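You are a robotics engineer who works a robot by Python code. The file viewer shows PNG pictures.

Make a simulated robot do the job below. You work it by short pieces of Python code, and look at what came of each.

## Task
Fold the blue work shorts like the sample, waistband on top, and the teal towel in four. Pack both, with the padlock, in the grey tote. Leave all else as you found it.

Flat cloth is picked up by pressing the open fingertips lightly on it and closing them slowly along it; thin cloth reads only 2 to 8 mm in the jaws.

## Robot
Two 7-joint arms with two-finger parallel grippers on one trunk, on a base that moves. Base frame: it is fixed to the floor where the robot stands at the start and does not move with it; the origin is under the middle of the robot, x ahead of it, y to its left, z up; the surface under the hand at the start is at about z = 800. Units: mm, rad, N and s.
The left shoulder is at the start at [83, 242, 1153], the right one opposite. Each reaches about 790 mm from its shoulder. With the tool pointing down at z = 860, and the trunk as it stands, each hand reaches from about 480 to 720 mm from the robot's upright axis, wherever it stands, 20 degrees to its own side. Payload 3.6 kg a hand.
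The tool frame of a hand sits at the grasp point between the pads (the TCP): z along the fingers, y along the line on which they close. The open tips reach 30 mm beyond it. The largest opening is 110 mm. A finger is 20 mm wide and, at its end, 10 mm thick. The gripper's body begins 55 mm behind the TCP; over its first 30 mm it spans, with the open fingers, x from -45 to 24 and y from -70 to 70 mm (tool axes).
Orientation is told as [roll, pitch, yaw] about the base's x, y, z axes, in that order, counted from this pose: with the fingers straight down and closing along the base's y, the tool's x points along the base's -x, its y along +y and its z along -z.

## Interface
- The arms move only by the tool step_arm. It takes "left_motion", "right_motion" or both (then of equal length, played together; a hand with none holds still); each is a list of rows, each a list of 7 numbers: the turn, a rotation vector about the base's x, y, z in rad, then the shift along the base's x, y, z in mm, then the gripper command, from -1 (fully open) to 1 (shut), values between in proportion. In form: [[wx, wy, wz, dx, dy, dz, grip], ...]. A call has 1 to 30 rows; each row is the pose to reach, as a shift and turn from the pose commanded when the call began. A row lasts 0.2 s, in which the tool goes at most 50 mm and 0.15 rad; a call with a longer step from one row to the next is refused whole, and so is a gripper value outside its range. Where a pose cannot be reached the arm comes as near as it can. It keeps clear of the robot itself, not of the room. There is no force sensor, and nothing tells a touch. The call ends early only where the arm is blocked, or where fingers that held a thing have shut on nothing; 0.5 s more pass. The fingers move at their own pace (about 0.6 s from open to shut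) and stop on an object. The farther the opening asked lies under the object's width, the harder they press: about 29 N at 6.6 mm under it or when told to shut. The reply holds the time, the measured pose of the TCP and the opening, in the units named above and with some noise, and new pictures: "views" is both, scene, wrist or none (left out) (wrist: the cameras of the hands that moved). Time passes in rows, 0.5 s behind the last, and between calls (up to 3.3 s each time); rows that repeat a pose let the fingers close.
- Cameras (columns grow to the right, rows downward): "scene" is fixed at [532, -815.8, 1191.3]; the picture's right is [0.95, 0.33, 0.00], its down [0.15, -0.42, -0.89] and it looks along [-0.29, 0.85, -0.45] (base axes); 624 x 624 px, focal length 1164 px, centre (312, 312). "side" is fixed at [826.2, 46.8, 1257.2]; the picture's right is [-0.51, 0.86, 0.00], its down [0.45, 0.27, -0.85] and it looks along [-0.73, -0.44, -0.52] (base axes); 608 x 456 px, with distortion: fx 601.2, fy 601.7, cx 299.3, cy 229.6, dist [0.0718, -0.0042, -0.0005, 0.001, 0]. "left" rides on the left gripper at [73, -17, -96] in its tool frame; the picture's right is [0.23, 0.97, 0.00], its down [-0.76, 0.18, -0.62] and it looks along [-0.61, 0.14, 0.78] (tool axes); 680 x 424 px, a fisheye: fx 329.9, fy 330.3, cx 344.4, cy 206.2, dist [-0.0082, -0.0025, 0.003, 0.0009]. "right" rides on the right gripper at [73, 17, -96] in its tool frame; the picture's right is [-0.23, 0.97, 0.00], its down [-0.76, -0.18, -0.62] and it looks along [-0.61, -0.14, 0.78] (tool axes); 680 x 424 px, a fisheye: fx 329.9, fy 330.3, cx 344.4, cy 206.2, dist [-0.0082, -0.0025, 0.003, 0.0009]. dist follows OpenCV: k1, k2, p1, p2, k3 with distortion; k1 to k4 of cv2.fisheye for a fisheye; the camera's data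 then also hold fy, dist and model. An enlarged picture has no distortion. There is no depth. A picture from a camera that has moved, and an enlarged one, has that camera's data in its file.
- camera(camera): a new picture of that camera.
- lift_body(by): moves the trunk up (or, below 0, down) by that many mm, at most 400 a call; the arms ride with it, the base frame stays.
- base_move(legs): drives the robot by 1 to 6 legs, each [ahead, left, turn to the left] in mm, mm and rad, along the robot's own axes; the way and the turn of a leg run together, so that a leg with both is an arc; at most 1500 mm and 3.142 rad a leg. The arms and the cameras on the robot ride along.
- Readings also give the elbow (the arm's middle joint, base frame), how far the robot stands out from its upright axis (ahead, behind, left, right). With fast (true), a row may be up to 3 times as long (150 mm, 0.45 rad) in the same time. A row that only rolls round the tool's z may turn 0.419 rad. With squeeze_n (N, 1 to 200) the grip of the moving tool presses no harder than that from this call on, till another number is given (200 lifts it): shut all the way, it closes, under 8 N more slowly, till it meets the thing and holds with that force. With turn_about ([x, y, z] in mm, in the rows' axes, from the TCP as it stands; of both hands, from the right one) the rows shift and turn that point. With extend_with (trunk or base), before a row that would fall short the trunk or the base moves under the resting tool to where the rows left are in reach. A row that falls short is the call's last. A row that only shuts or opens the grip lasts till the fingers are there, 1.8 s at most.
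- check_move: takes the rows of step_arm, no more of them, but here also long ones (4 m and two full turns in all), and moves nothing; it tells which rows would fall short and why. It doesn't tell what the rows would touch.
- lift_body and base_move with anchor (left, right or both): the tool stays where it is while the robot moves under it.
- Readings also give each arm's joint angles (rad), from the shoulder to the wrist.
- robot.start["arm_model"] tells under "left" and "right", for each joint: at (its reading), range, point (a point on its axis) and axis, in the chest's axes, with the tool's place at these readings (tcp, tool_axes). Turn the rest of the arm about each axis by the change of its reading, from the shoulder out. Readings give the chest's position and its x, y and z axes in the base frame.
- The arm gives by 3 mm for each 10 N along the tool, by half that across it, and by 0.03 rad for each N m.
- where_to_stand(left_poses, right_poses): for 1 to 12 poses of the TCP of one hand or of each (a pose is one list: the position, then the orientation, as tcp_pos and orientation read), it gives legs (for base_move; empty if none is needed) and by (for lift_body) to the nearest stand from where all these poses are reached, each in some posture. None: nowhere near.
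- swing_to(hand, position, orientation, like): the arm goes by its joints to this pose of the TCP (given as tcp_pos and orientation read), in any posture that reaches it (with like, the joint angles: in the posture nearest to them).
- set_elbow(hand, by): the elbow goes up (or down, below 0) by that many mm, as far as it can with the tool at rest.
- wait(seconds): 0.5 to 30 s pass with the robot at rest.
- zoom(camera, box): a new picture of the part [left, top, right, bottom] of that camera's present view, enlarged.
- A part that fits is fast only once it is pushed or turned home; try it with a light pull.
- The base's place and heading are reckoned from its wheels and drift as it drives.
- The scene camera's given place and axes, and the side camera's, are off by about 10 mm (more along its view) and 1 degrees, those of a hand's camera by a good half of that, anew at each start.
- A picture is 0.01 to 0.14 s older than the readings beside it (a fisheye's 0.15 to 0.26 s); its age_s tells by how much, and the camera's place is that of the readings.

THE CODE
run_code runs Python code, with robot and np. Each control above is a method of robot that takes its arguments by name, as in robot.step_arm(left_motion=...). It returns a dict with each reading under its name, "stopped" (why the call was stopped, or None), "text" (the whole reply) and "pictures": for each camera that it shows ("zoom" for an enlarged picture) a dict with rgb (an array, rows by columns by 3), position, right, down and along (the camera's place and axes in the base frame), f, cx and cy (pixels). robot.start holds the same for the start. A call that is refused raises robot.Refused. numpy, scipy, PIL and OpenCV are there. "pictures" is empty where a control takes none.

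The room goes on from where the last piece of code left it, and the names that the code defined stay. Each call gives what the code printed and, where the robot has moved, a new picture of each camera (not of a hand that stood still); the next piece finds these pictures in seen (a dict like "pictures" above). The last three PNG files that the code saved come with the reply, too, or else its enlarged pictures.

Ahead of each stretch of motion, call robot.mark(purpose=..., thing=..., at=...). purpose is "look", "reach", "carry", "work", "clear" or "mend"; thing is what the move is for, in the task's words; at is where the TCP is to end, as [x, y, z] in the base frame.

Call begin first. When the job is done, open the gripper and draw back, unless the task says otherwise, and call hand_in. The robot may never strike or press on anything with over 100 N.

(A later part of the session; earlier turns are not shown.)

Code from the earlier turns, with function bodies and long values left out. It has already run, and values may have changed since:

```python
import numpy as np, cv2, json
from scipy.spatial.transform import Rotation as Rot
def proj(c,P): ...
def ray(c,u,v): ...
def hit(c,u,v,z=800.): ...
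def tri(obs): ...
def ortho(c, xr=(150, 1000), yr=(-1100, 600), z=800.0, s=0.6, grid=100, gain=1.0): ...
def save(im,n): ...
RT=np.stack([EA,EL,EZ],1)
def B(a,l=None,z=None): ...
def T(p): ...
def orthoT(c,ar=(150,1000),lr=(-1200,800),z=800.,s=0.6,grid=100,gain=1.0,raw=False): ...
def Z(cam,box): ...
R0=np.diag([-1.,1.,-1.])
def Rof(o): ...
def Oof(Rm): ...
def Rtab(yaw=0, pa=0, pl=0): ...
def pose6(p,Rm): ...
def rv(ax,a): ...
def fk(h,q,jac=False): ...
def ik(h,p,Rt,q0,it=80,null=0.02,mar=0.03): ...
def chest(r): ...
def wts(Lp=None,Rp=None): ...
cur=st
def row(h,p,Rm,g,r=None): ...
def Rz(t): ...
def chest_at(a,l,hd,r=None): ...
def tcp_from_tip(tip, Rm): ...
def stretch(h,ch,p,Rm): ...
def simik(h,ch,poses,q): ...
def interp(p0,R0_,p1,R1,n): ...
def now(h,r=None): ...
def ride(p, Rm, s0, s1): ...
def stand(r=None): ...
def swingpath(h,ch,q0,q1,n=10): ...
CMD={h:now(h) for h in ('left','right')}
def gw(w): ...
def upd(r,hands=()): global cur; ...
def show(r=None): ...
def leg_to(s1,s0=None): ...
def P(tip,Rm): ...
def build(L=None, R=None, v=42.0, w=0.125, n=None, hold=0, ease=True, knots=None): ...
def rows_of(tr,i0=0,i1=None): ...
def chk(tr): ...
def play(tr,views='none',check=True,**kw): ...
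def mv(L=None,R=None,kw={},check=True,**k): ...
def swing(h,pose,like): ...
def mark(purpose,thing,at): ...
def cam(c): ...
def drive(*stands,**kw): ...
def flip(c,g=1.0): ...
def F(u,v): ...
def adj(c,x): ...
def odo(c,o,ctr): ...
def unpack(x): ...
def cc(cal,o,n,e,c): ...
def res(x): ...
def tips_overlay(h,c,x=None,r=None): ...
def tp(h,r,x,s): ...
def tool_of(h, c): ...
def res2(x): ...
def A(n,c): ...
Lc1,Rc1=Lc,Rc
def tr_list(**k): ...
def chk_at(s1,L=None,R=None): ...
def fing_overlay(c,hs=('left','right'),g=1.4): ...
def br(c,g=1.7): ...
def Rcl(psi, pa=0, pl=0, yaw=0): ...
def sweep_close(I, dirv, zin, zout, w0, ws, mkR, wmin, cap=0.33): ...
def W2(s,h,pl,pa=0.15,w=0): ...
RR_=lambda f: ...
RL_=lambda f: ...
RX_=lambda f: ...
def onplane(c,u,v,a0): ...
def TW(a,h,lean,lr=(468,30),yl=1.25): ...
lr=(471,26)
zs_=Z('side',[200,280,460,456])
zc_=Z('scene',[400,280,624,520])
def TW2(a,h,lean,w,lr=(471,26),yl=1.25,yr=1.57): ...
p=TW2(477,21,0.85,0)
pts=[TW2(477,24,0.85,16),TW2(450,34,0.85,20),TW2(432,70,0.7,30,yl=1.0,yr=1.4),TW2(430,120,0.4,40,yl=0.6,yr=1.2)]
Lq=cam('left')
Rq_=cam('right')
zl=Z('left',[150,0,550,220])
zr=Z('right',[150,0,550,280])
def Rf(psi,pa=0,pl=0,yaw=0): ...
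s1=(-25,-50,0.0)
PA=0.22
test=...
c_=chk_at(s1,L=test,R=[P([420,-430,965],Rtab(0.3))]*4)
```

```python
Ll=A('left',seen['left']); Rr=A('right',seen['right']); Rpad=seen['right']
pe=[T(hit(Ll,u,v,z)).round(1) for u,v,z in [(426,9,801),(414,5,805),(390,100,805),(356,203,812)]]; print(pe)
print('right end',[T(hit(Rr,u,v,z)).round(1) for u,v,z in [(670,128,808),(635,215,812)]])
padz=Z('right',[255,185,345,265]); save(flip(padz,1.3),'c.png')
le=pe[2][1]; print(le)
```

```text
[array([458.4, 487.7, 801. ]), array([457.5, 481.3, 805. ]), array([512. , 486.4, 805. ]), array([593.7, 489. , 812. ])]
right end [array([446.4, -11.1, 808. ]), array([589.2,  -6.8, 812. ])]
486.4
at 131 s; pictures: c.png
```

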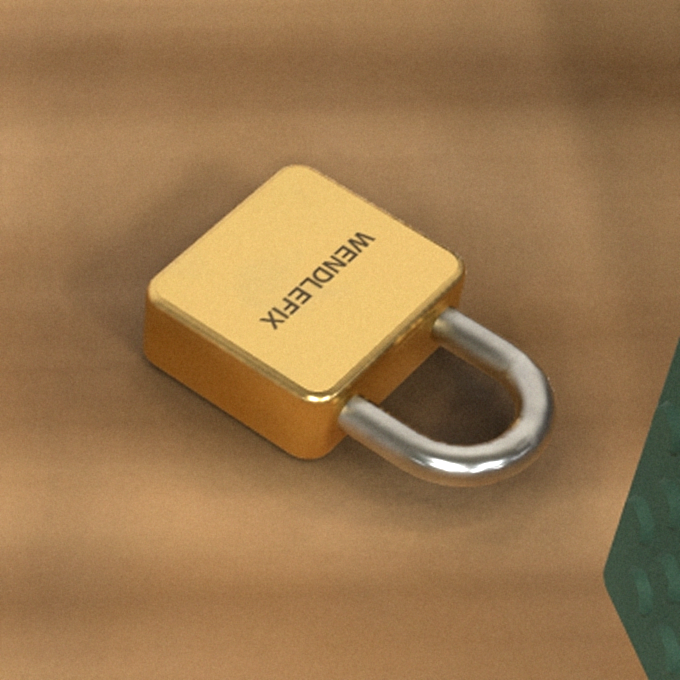

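```python
cT=np.array([526.,468.]); dT=np.array([0.,1.]); RT2=lambda f: Rf(0,PA,-f)
r=mv(L=[(P([*cT,802.5],RT2(0.11)),50)],v=16); show()
p,Rm=now('left'); zc=T(p+30*Rm[:,2])[2]; print(zc)
zl=Z('left',[230,40,460,230]); save(flip(zl,1.4),'a.png')
if 802.9<zc<809:
    zo=zc-3.3-2.2
    r=play(tr_list(left=sweep_close(cT-dT*24.5,dT,zo+6.5,zo,50,[43,36,29,22,15,8,0,0],RT2,9,cap=0.3))); show()
    zl=Z('left',[230,40,460,230]); save(flip(zl,1.4),'b.png')
```

```text
stopped=None t=132.7 stand=[-32.286 -56.      0.   ] chest=[8.3, -65.1, 1155.5]
 left tip [525.5 467.3 804.6] dcmd [-0.6 -0.7  2.1] drot [-0.    -0.001 -0.002] w 48.6 q [ 0.96  1.04 -0.73  1.12  1.77 -1.56  0.38]
 right tip [ 419.5 -440.2  965.4] dcmd [-0.4 -0.1  0.4] drot [-0.002  0.002  0.002] w 60.3 q [ 1.59  1.26 -1.27  1.91  2.31 -2.14  1.18]
804.6097962257976
stopped=None t=135.0 stand=[-32.286 -56.     -0.002] chest=[8.4, -65.0, 1155.4]
 left tip [525.6 448.7 804.8] dcmd [-0.5  0.7  2.9] drot [ 0.007 -0.001  0.004] w 9.3 q [ 0.96  1.01 -0.68  1.02  1.95 -1.6   0.31]
 right tip [ 419.5 -440.1  965.4] dcmd [-0.5 -0.   0.4] drot [-0.002  0.002  0.002] w 60.3 q [ 1.59  1.26 -1.27  1.91  2.32 -2.14  1.18]
at 135 s; pictures: scene, left, side, a.png, b.png
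```

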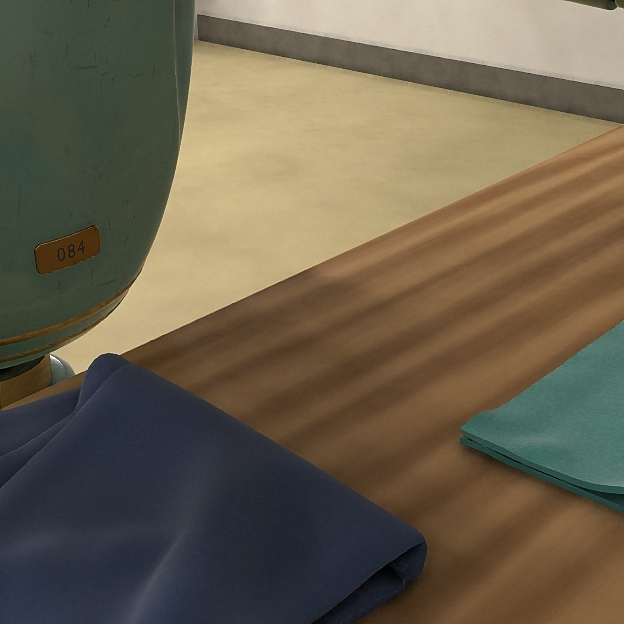

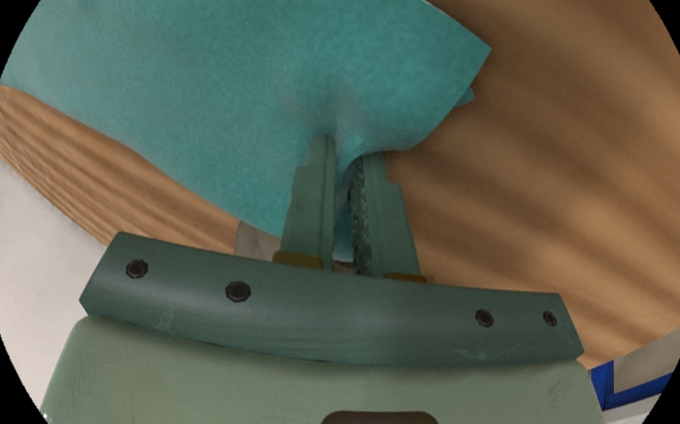

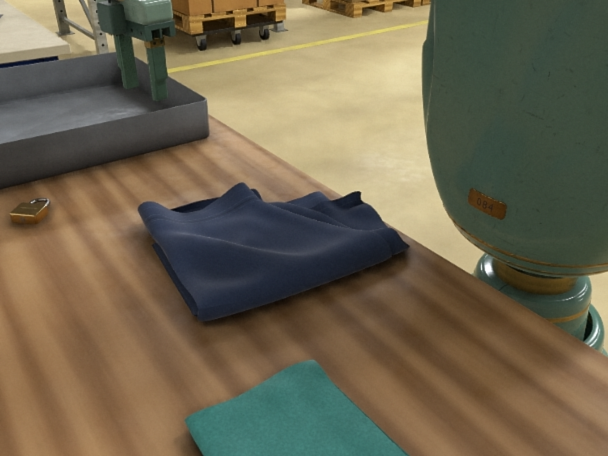

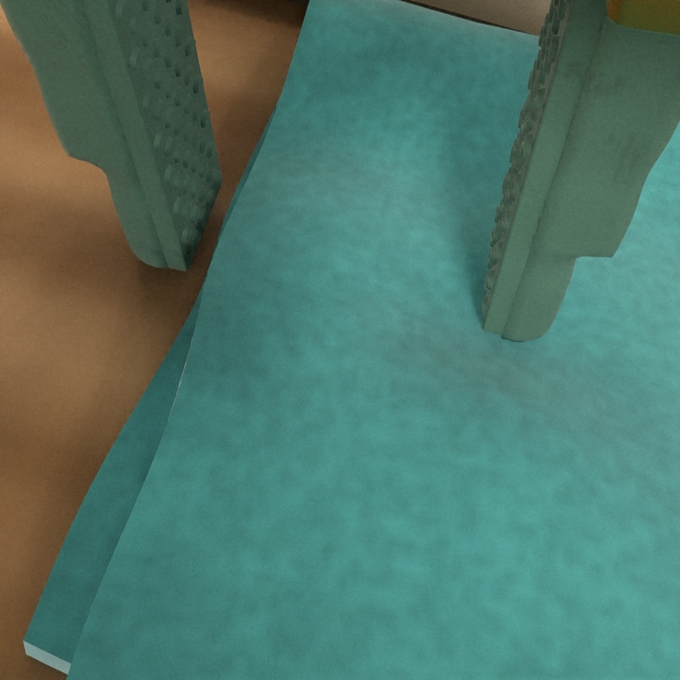

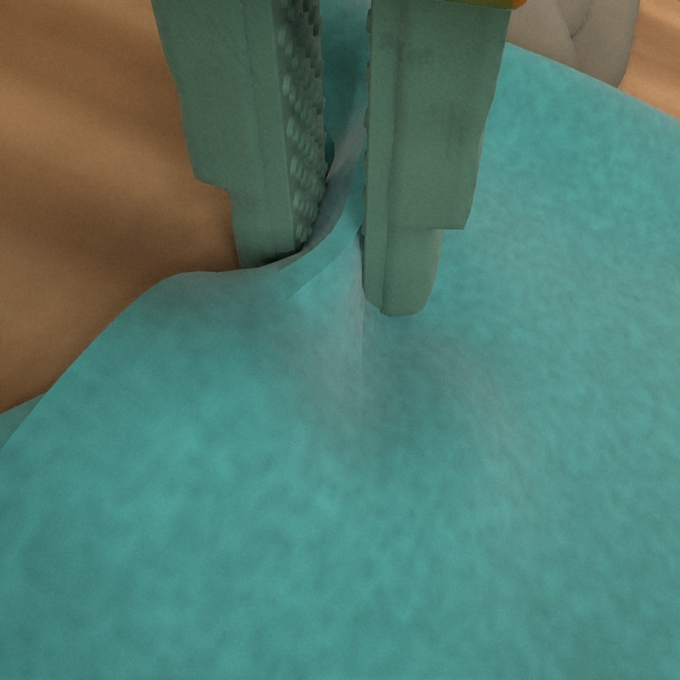

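```python
def W3(l,h,pl,a=525,w=0): return (P([a,l,799+h],Rf(0,PA,pl)),w)
mark('work','teal towel',W3(40,26,0.85)[0][0])
r=mv(L=[W3(425,52,-0.3),W3(365,118,-0.2),W3(300,165,0.0)],v=28); show()
zl=Z('left',[200,0,500,230]); save(flip(zl,1.4),'a.png')
zr=Z('right',[560,60,680,260]); save(flip(zr,1.4),'b.png')
```

```text
stopped=None t=137.6 stand=[-32.286 -56.     -0.002] chest=[9.2, -65.3, 1155.1]
 left tip [525.4 299.  965. ] dcmd [ 0.4 -0.8  1. ] drot [-0.006 -0.     0.001] w 8.4 q [ 1.36  1.   -0.94  1.7   1.99 -2.1   1.31]
 right tip [ 419.9 -440.   965.3] dcmd [0.  0.1 0.3] drot [-0.005  0.003  0.002] w 60.3 q [ 1.59  1.26 -1.27  1.91  2.32 -2.14  1.18]
at 138 s; pictures: scene, left, side, a.png, b.png
```

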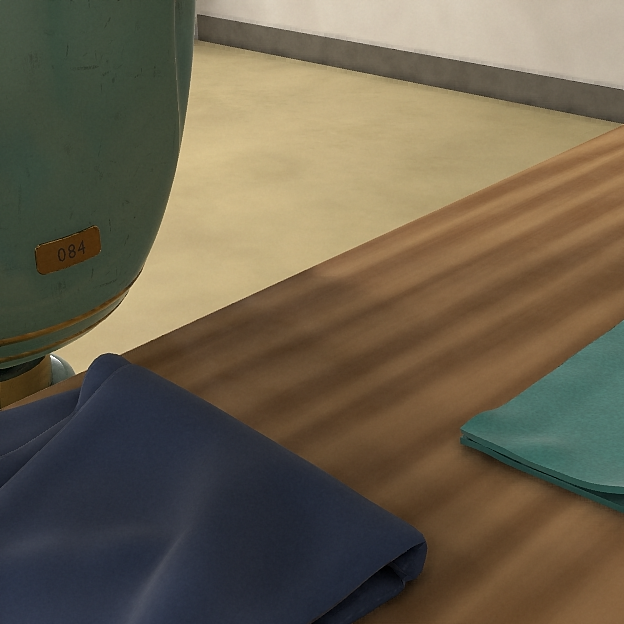

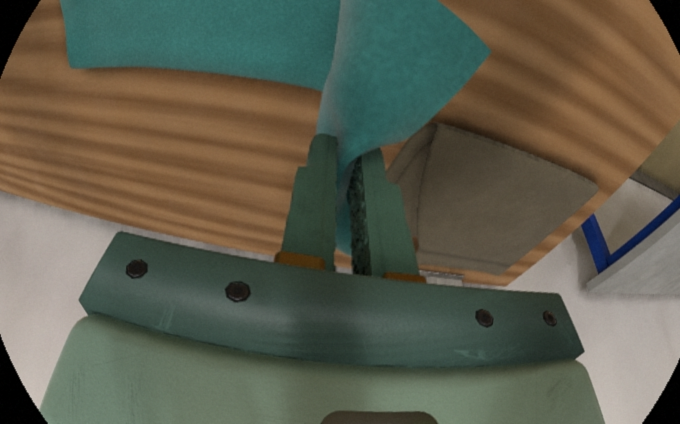

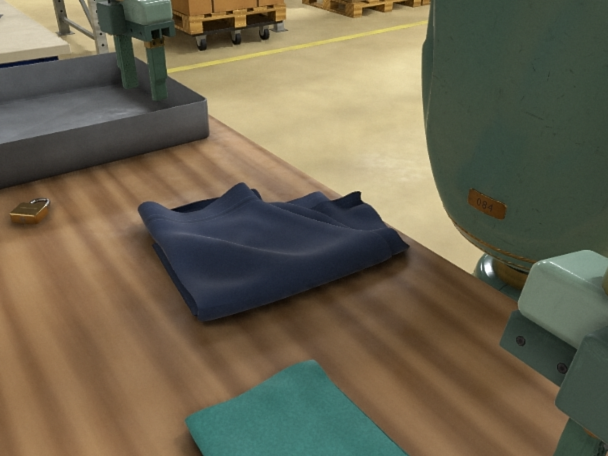

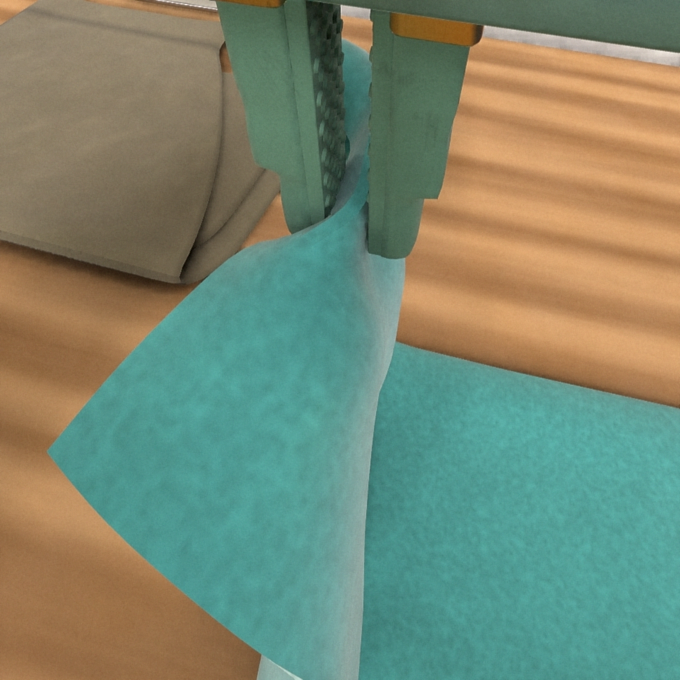

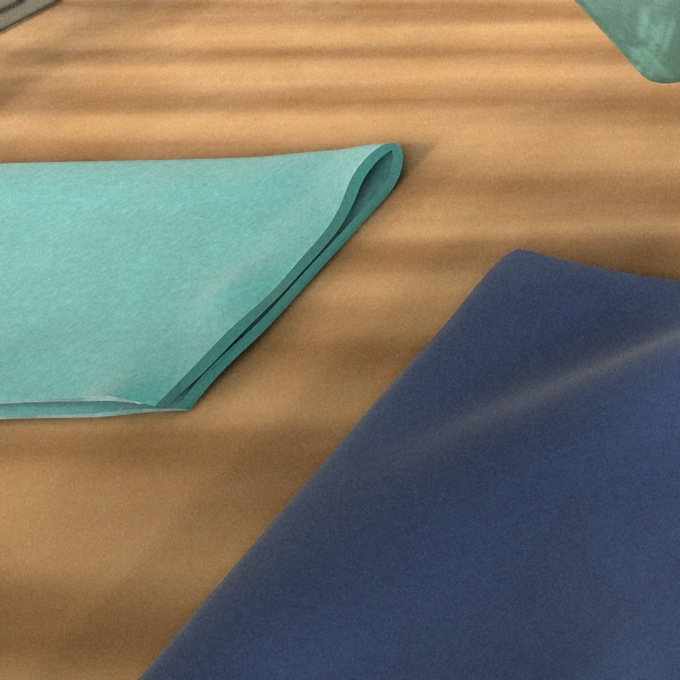

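```python
r=mv(L=[W3(235,176,0.25),W3(165,136,0.5),W3(92,74,0.75),W3(44,28,0.85)],v=28); show()
zs_=Z('side',[170,290,450,456]); save(br(zs_,1.6),'a.png')
zr=Z('right',[590,90,680,240]); save(flip(zr,1.4),'b.png')
zl=Z('left',[200,0,520,240]); save(flip(zl,1.4),'c.png')
```

```text
stopped=None t=141.0 stand=[-32.286 -56.     -0.002] chest=[9.0, -65.4, 1155.6]
 left tip [525.3  43.1 827.5] dcmd [ 0.3 -0.8  0.6] drot [-0.003  0.001 -0.003] w 7.8 q [ 1.52 -0.11 -1.88  1.03  1.94 -2.46  2.05]
 right tip [ 420.  -440.1  965.2] dcmd [0.1 0.  0.2] drot [-0.005  0.003  0.002] w 60.3 q [ 1.59  1.26 -1.27  1.91  2.31 -2.14  1.18]
at 141 s; pictures: scene, left, side, a.png, b.png, c.png
```

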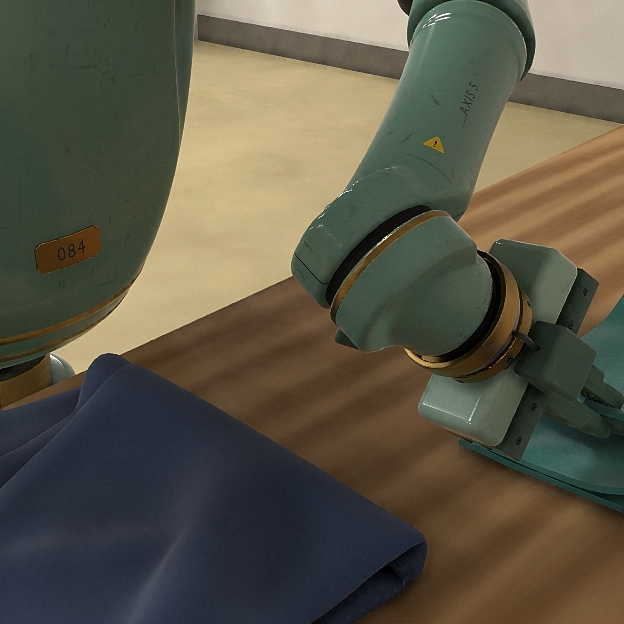

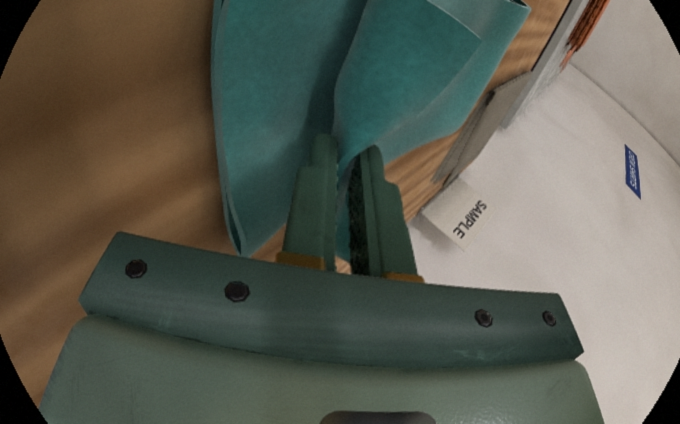

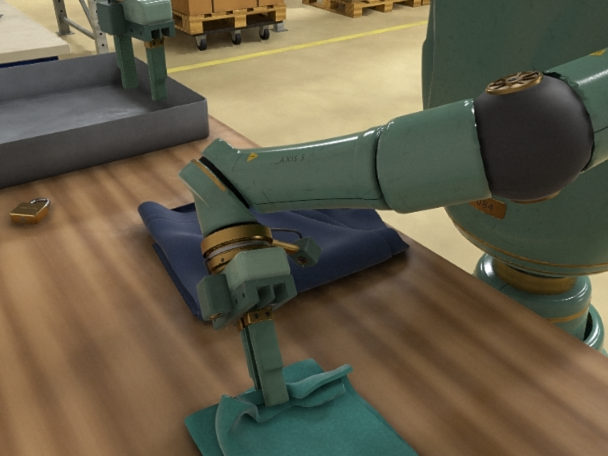

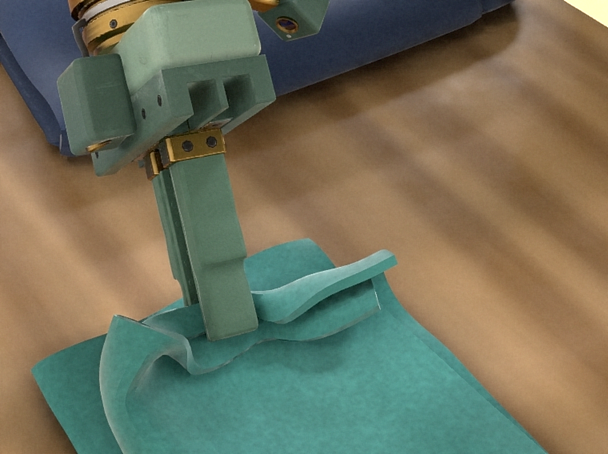

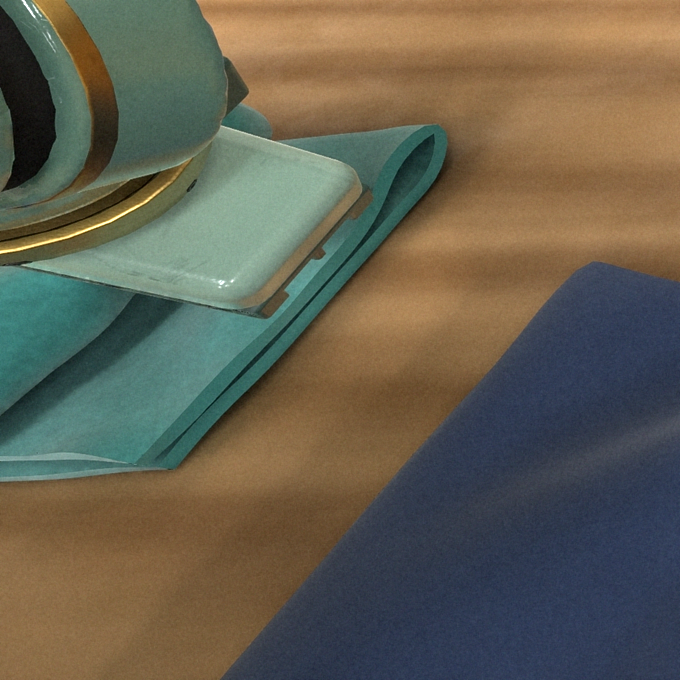

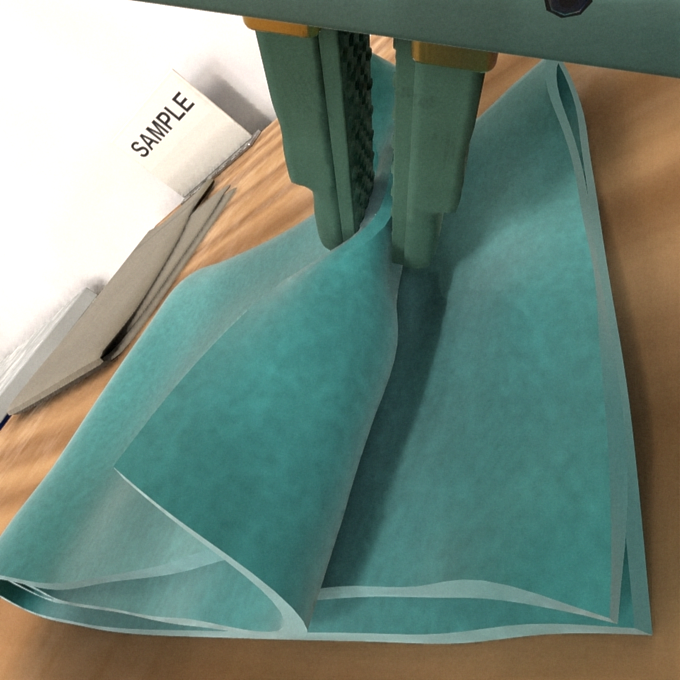

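```python
mark('clear','teal towel',W3(0,120,0.3)[0][0])
r=mv(L=[W3(40,27,0.85,w=22),W3(12,34,0.85,w=26),W3(-10,64,0.7,w=30),W3(-5,125,0.3,a=505,w=40)],knots=[2,2,2.2,3.6],n=11); show()
zs_=Z('side',[150,290,470,456]); save(br(zs_,1.6),'a.png')
zr=Z('right',[590,90,680,240]); save(flip(zr,1.4),'b.png')
zl=Z('left',[280,0,640,240]); save(flip(zl,1.4),'c.png')
```

```text
stopped=None t=143.7 stand=[-32.286 -56.     -0.002] chest=[9.2, -65.8, 1154.8]
 left tip [505.3  -5.9 924.5] dcmd [ 0.3 -0.9  0.5] drot [-0.002 -0.001  0.002] w 39.0 q [ 1.68  0.16 -1.55  1.51  2.04 -2.28  2.11]
 right tip [ 419.9 -440.6  965. ] dcmd [-0.  -0.5  0. ] drot [-0.003  0.004  0.002] w 60.3 q [ 1.59  1.26 -1.27  1.91  2.32 -2.15  1.18]
at 144 s; pictures: scene, left, side, a.png, b.png, c.png
```

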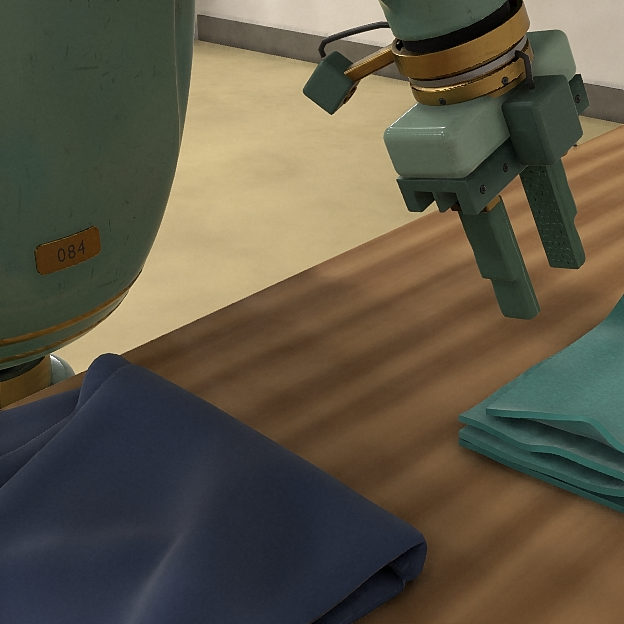

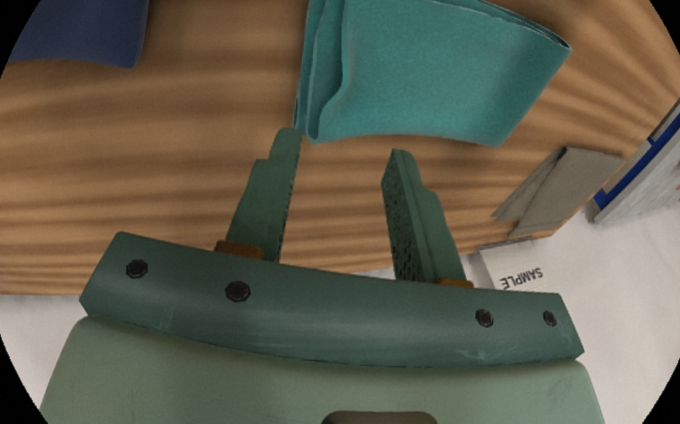

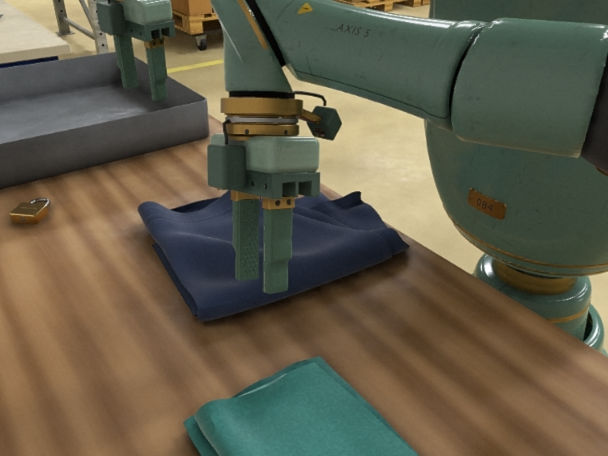

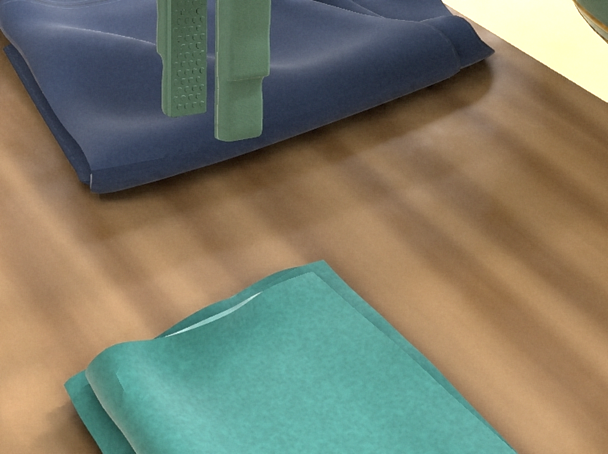

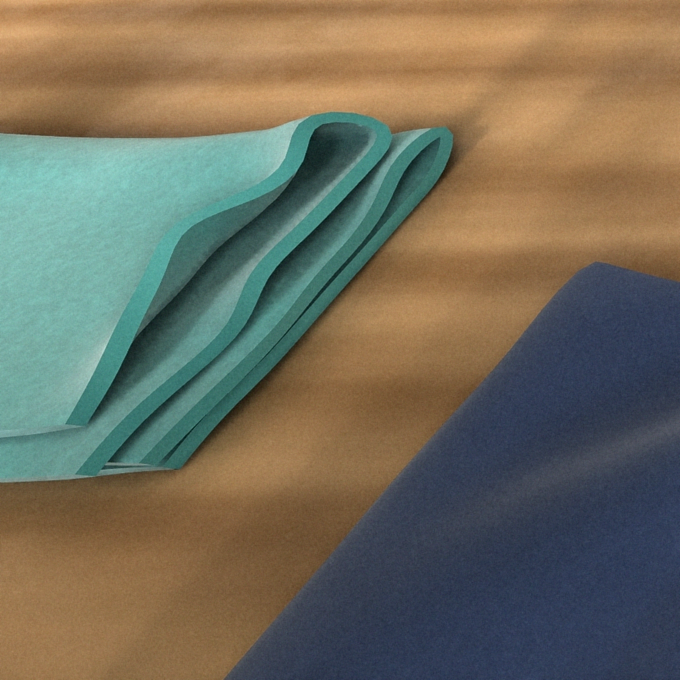

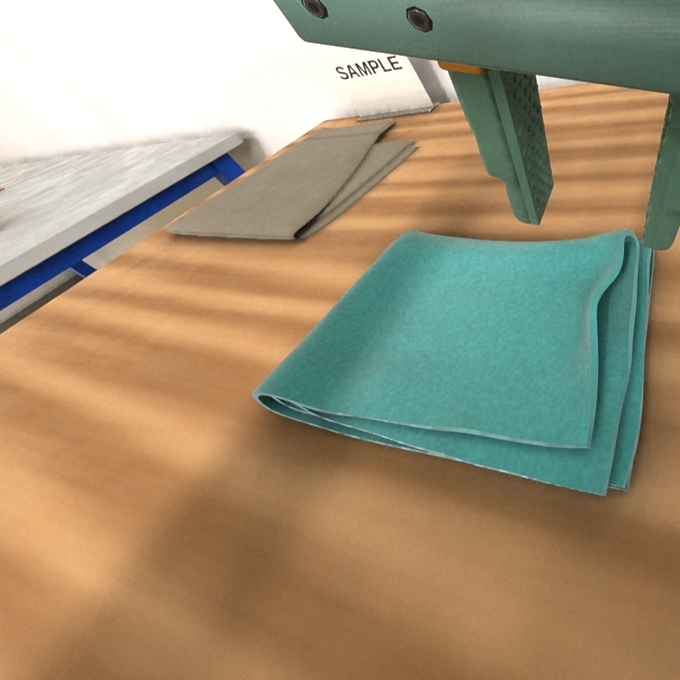

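```python
Sd=A('side',seen['side']); Rr=A('right',cam('right')); Ll=A('left',seen['left'])
print('near-left bottom',T(hit(Sd,208,137,797)).round())
for z in (875,880,885): print(z,[T(hit(Sd,u,v,z)).round() for u,v in [(206,97),(124,51),(0,161),(0,67)]])
Ro=A('right',Rc1); print('far-left bottom',T(hit(Ro,64,142,800)).round(),'top',[T(hit(Ro,53,218,z)).round() for z in (875,880,885)])
zt=Z('right',[0,0,230,380]); 
save(orthoT([A('right',zt),Rr],ar=(180,950),lr=(-1100,100),z=803,s=0.9,gain=1.4,grid=50),'a.png')
save(orthoT([A('right',zt),Rr],ar=(180,950),lr=(-1100,100),z=882,s=0.9,gain=1.4,grid=50),'b.png')
zl=Z('left',[0,0,260,160]); 
save(orthoT([A('left',zl),Ll],ar=(200,650),lr=(-400,300),z=815,s=1.5,gain=1.6,grid=50),'c.png')
```

```text
near-left bottom [ 252. -587.  797.]
875 [array([ 250., -584.,  875.]), array([ 257., -941.,  875.]), array([ 614., -515.,  875.]), array([ 503., -964.,  875.])]
880 [array([ 257., -571.,  880.]), array([ 263., -923.,  880.]), array([ 615., -503.,  880.]), array([ 507., -946.,  880.])]
885 [array([ 263., -559.,  885.]), array([ 270., -906.,  885.]), array([ 617., -492.,  885.]), array([ 510., -928.,  885.])]
far-left bottom [ 837. -598.  800.] top [array([ 836., -589.,  875.]), array([ 827., -572.,  880.]), array([ 818., -556.,  885.])]
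at 144 s; pictures: a.png, b.png, c.png
```

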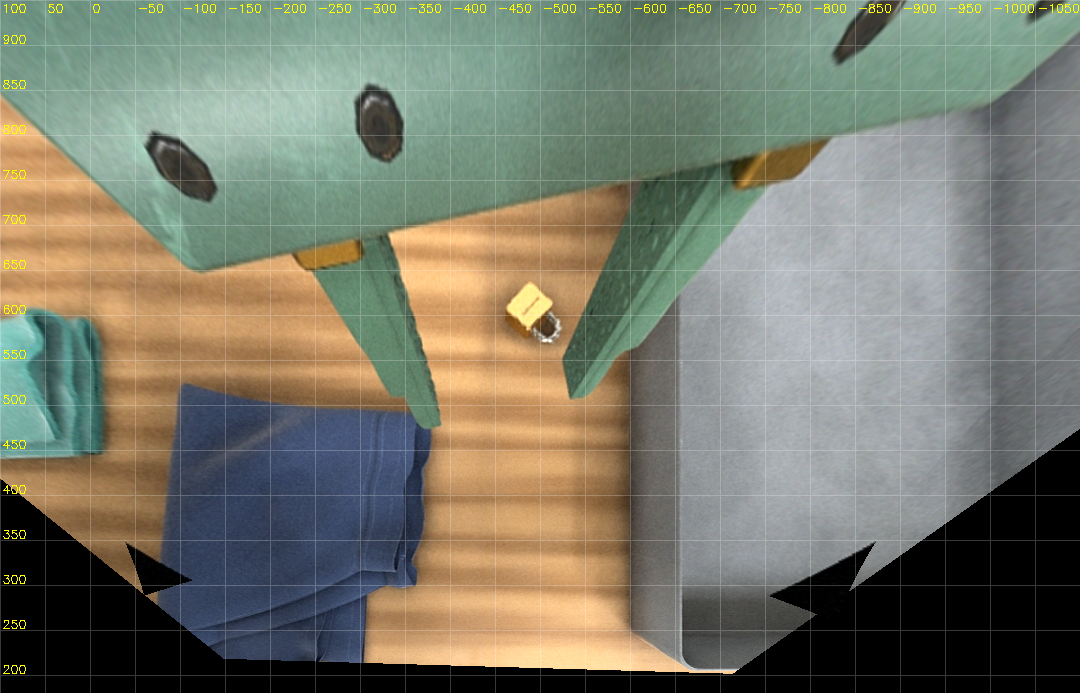

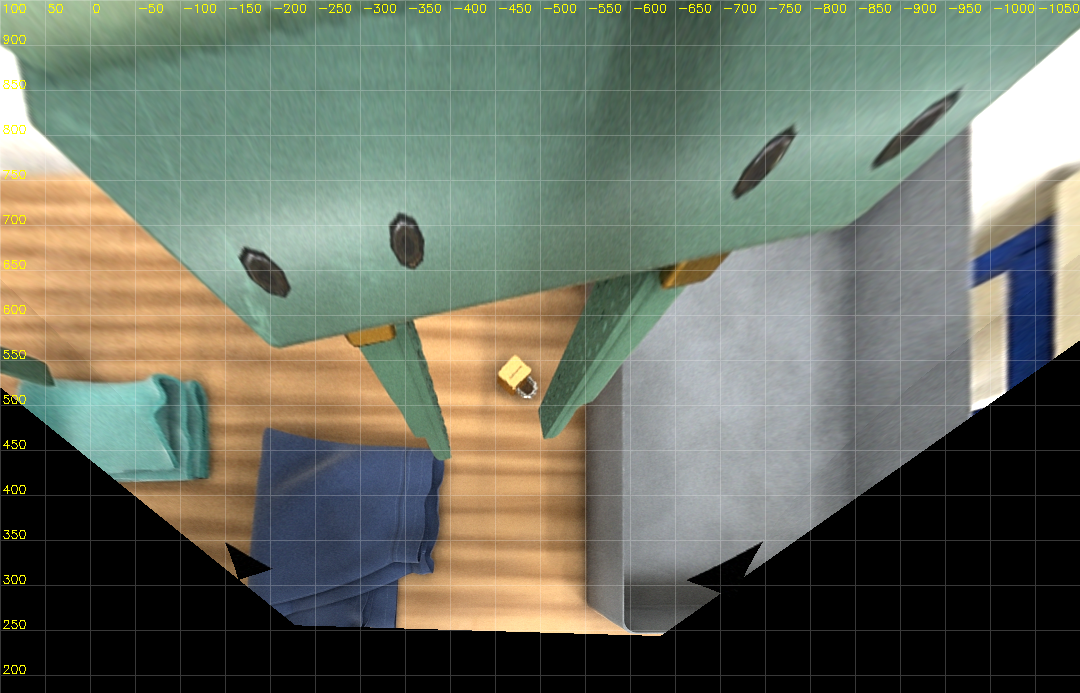

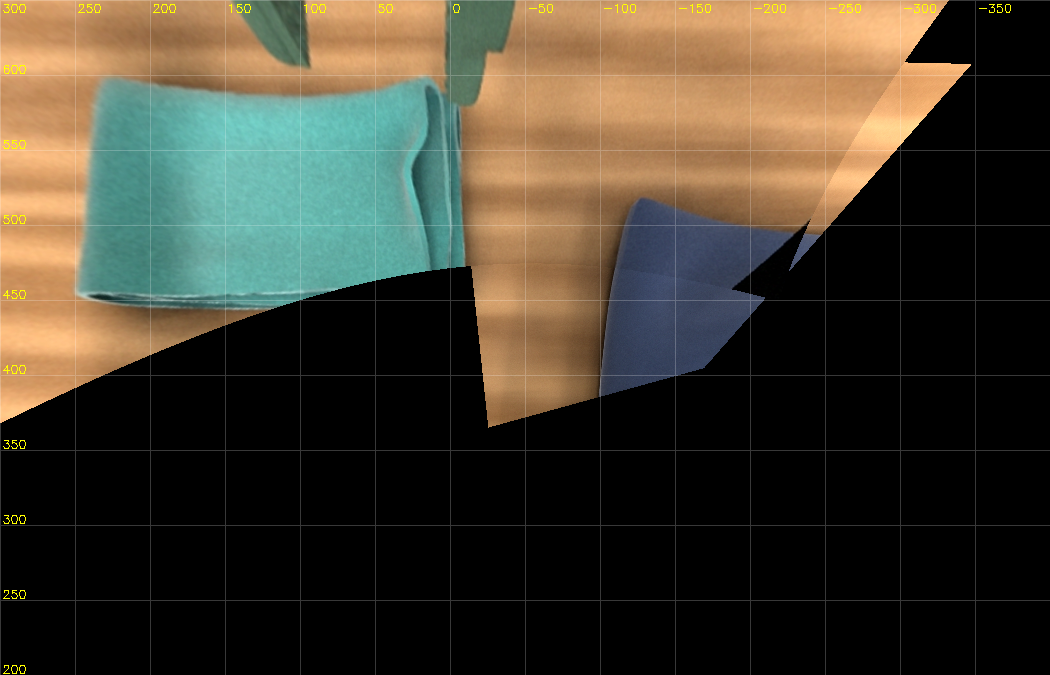

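```python
PS=-0.1; dS=np.array([-np.sin(PS),np.cos(PS)])
RSL=lambda f: Rf(PS,0,-f,-np.pi); RSR=lambda f: Rf(PS,0,-f,0)
cSL=np.array([466.,-127.5]); cSR=np.array([293.,-109.5])
Lw=[(P([500,-50,930],Rf(PS,0.1,0.1,-1.1)),53),(P([485,-95,915],Rf(PS,0.03,-0.1,-2.2)),53),(P([466,-120,872],RSL(0.22)),53)]
Rw=[(P([370,-330,945],Rtab(0.1)),53),(P([315,-200,915],Rf(PS,0,-0.1)),53),(P([293,-102,874],RSR(0.22)),53)]
tr=build(L=Lw+[(P([*cSL,805],RSL(0.22)),53),(P([466,-146,805],RSL(0.35)),0)],R=Rw+[(P([*cSR,808],RSR(0.22)),53),(P([293,-128,808],RSR(0.35)),0)],w=0.14)
c_=chk(tr); print(c_)
for h,w_ in (('left',Lw),('right',Rw)):
    for q,e,er,el in simik(h,chest(cur),[x[0] for x in w_],cur[h+'_joint angles']): print(h,q,round(e,1),el.round())
if 'every row' in c_:
    mark('reach','blue work shorts',P([*cSR,808],RSR(0.22))[0])
    r=mv(L=Lw,R=Rw,w=0.14); show()
```

```text
left hand would fall short: row 26, 27, 28, 29 (row 26: the arm would meet the other arm; short by 12.0 mm and 4.66 rad; another posture of the arm reaches the last pose; with extend_with the robot looks for a place from which the rows are in reach)
left [ 1.495  0.097 -1.234  1.422  2.034 -2.398  0.909] 0.0 [ 360.  187. 1082.]
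left [ 1.279 -0.016 -0.954  1.388  1.922 -2.472 -0.221] 0.0 [ 339.  156. 1025.]
left [ 1.048 -0.104 -0.781  1.415  1.698 -2.453 -1.286] 0.0 [303. 132. 969.]
right [ 1.611  1.133 -1.362  2.223  2.27  -2.06   1.677] 0.0 [ 210. -569. 1136.]
right [ 1.709  0.661 -1.597  2.331  2.211 -2.032  2.449] 0.0 [ 317. -468. 1140.]
right [ 1.699  0.2   -1.743  2.093  2.194 -2.008  2.667] 0.0 [ 364. -333. 1131.]
at 144 s; pictures: scene, side
```

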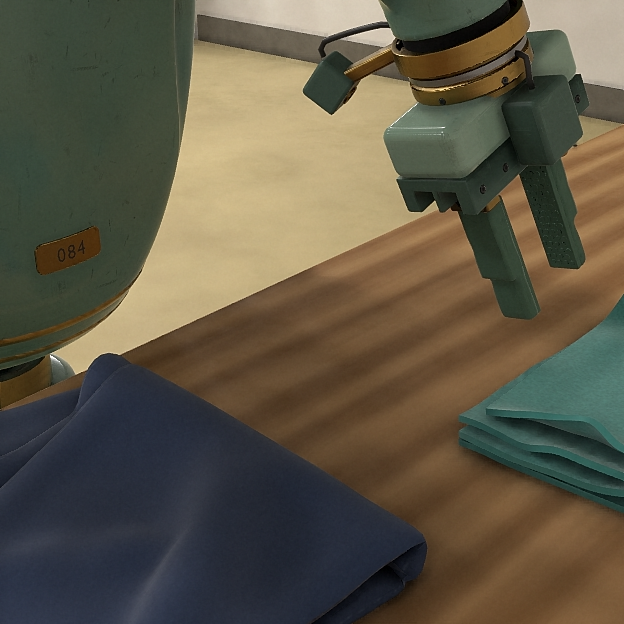

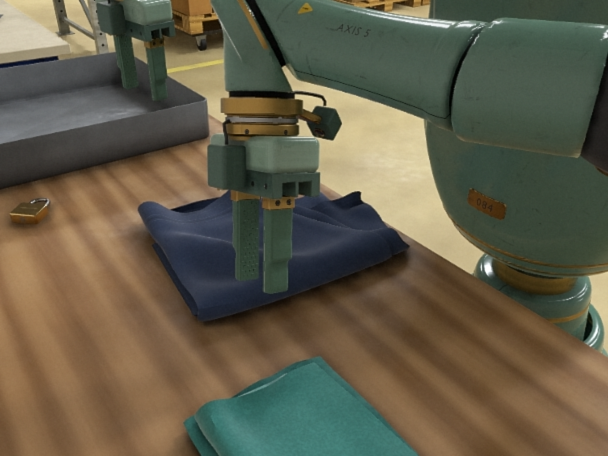

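```python
def rows_of(tr,i0=0,i1=None):
    kw={}
    for h,x in tr.items():
        p0,Rc=CMD[h]; rows=[]; prev=np.zeros(3)
        for p,Rm,g in x[i0:i1]:
            v=Rot.from_matrix(Rm@Rc.T).as_rotvec(); n=np.linalg.norm(v)
            if n>1.0:
                v2=v*(n-2*np.pi)/n
                if np.linalg.norm(v2-prev)<np.linalg.norm(v-prev): v=v2
            prev=v; rows.append([float(c) for c in np.r_[v,p-p0,g]])
        kw[h+'_motion']=rows
    return kw
print(chk(tr))
def wts(Lp=None,Rp=None):
    kw={}
    f=lambda x:[[float(c) for c in np.r_[p,Oof(Rm)]] for p,Rm in x]
    if Lp: kw['left_poses']=f(Lp)
    if Rp: kw['right_poses']=f(Rp)
    r=robot.where_to_stand(**kw); legs=r['legs']
    if legs is None: return None
    a,l,th=stand(); x=np.array([a,l])
    for da,dl,t in legs:
        x=x+Rz(th)[:2,:2]@np.array([da,dl]); th+=t
    return x.round(),round(th,2),r['by']
for l0 in (-800,-1000,-1150):
  for a0 in (620,680,720):
    print(l0,a0,wts([P([a0,l0+242,800+60],Rtab(0))],[P([a0,l0-242,800+60],Rtab(0))]))
```

```text
every row is in reach
-800 620 (array([  41., -731.]), -0.0, 0.0)
-800 680 (array([  41., -731.]), -0.0, 0.0)
-800 720 None
-1000 620 (array([   40., -1256.]), 0.26, -100.0)
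-1000 680 None
-1000 720 None
-1150 620 (array([   40., -1256.]), -0.0, -100.0)
-1150 680 (array([   40., -1256.]), -0.0, -100.0)
-1150 720 (array([   40., -1256.]), -0.0, -100.0)
at 144 s; pictures: scene, side
```

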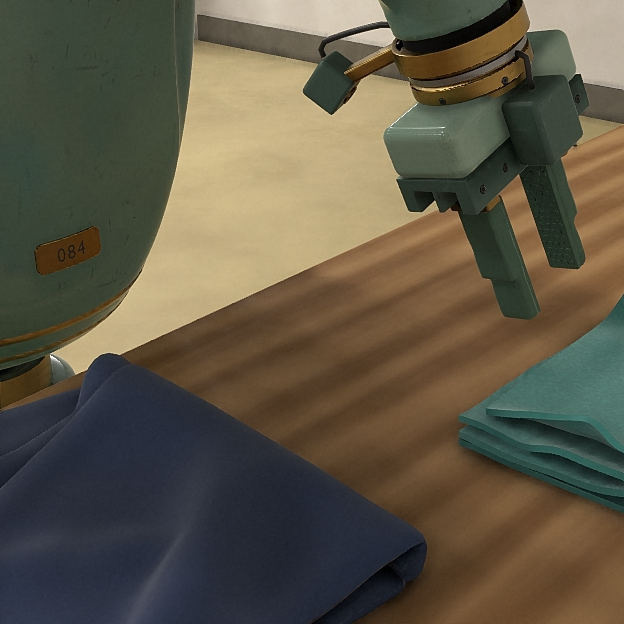

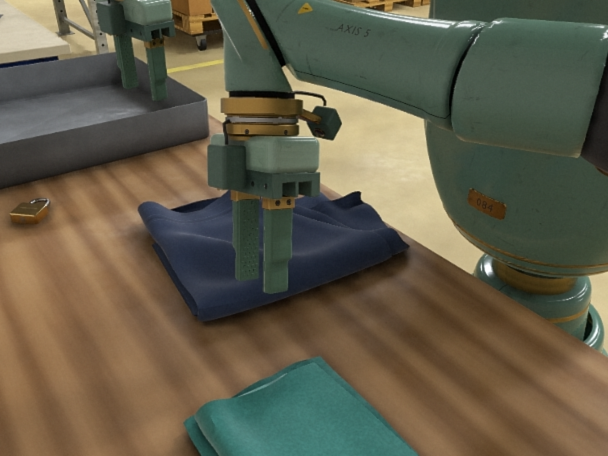

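```python
mark('reach','blue work shorts',P([*cSR,808],RSR(0.22))[0])
r=mv(L=Lw,R=Rw,w=0.14); show()
Lq=cam('left'); Rq_=cam('right')
save(orthoT(A('left',Lq),ar=(200,600),lr=(-400,50),z=815,s=2,gain=1.6,grid=50),'a.png')
save(orthoT(A('right',Rq_),ar=(200,600),lr=(-400,50),z=818,s=2,gain=1.6,grid=50),'b.png')
```

```text
stopped=None t=149.0 stand=[-32.286 -56.     -0.002] chest=[9.1, -65.4, 1155.5]
 left tip [ 466.2 -121.1  872.1] dcmd [ 0.4 -1.   0.1] drot [-0.001  0.005 -0.006] w 51.0 q [ 1.09 -0.07 -0.84  1.4   1.72 -2.38 -1.31]
 right tip [ 292.9 -102.5  874.2] dcmd [-0.1 -0.5  0.2] drot [ 0.002 -0.    -0.002] w 54.3 q [ 1.7   0.2  -1.74  2.1   2.19 -2.01  2.67]
at 149 s; pictures: scene, right, left, side, a.png, b.png
```

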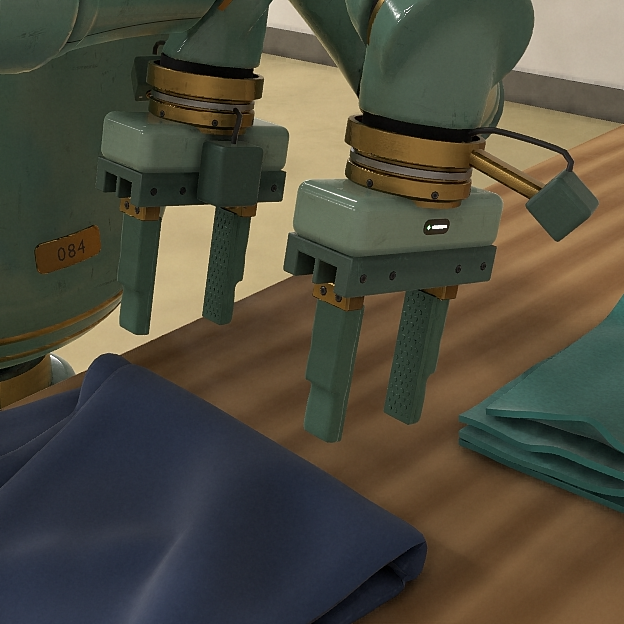

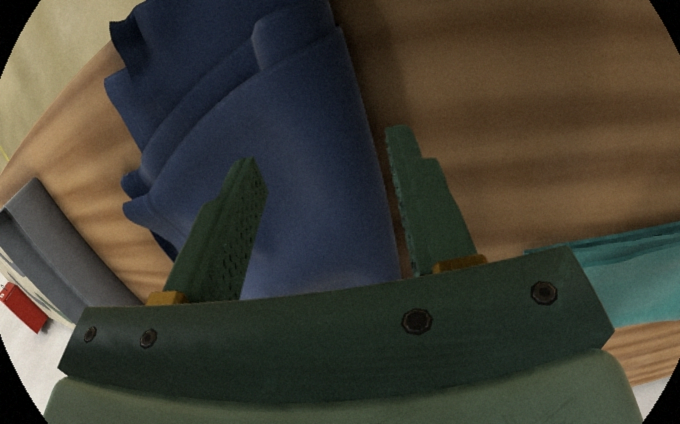

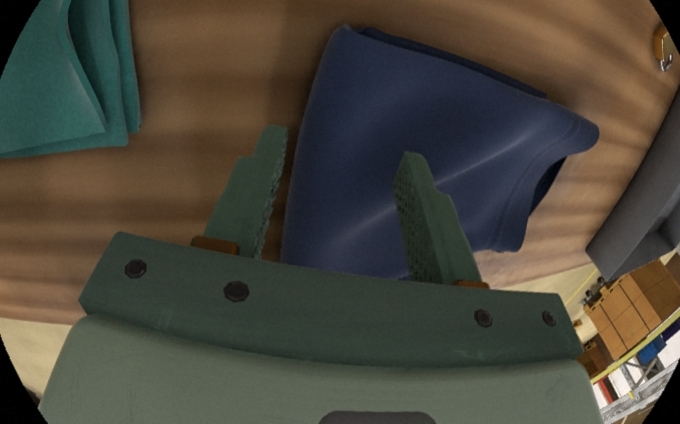

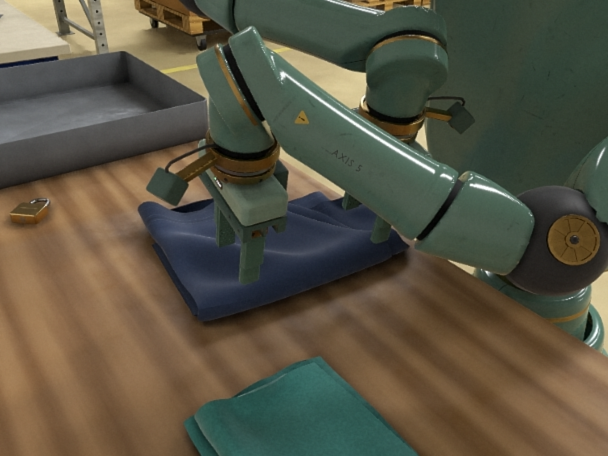

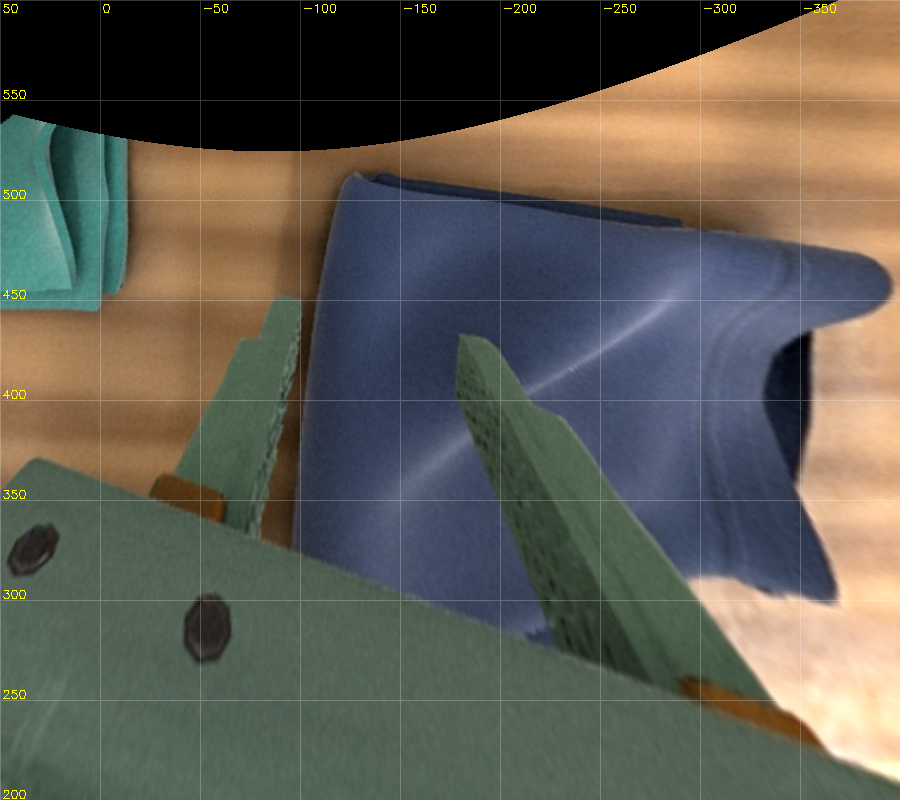

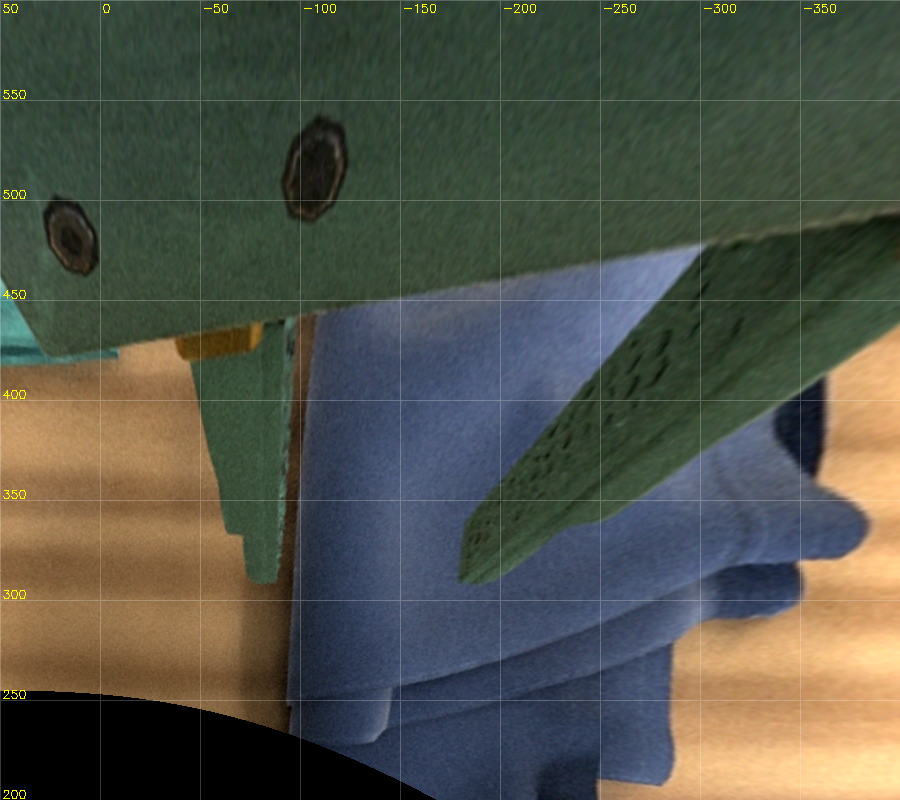

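```python
cSL=np.array([460.,-130.5]); cSR=np.array([291.,-115.])
r=mv(L=[(P([cSL[0],cSL[1]+3,835],RSL(0.22)),53),(P([*cSL,805],RSL(0.22)),53)],R=[(P([cSR[0],cSR[1]+3,838],RSR(0.22)),53),(P([*cSR,809],RSR(0.22)),53)],v=16); show()
zl=Z('left',[220,30,470,230]); zr=Z('right',[210,30,460,230])
save(flip(zl,1.9),'a.png'); save(flip(zr,1.9),'b.png')
zc_=Z('scene',[60,330,460,624]); save(br(zc_,2),'c.png')
```

```text
stopped=None t=150.7 stand=[-32.286 -56.     -0.002] chest=[9.4, -65.3, 1154.6]
 left tip [ 460.1 -131.7  805.6] dcmd [ 0.3 -1.1  0.6] drot [-0.003  0.005 -0.004] w 51.0 q [ 0.96 -0.1  -0.85  1.33  1.46 -2.18 -1.52]
 right tip [ 290.7 -115.3  809.1] dcmd [-0.4 -0.3  0.1] drot [-0.002 -0.004 -0.002] w 54.3 q [ 1.52  0.24 -1.8   2.07  1.98 -2.01  2.64]
at 151 s; pictures: scene, right, left, side, a.png, b.png, c.png
```

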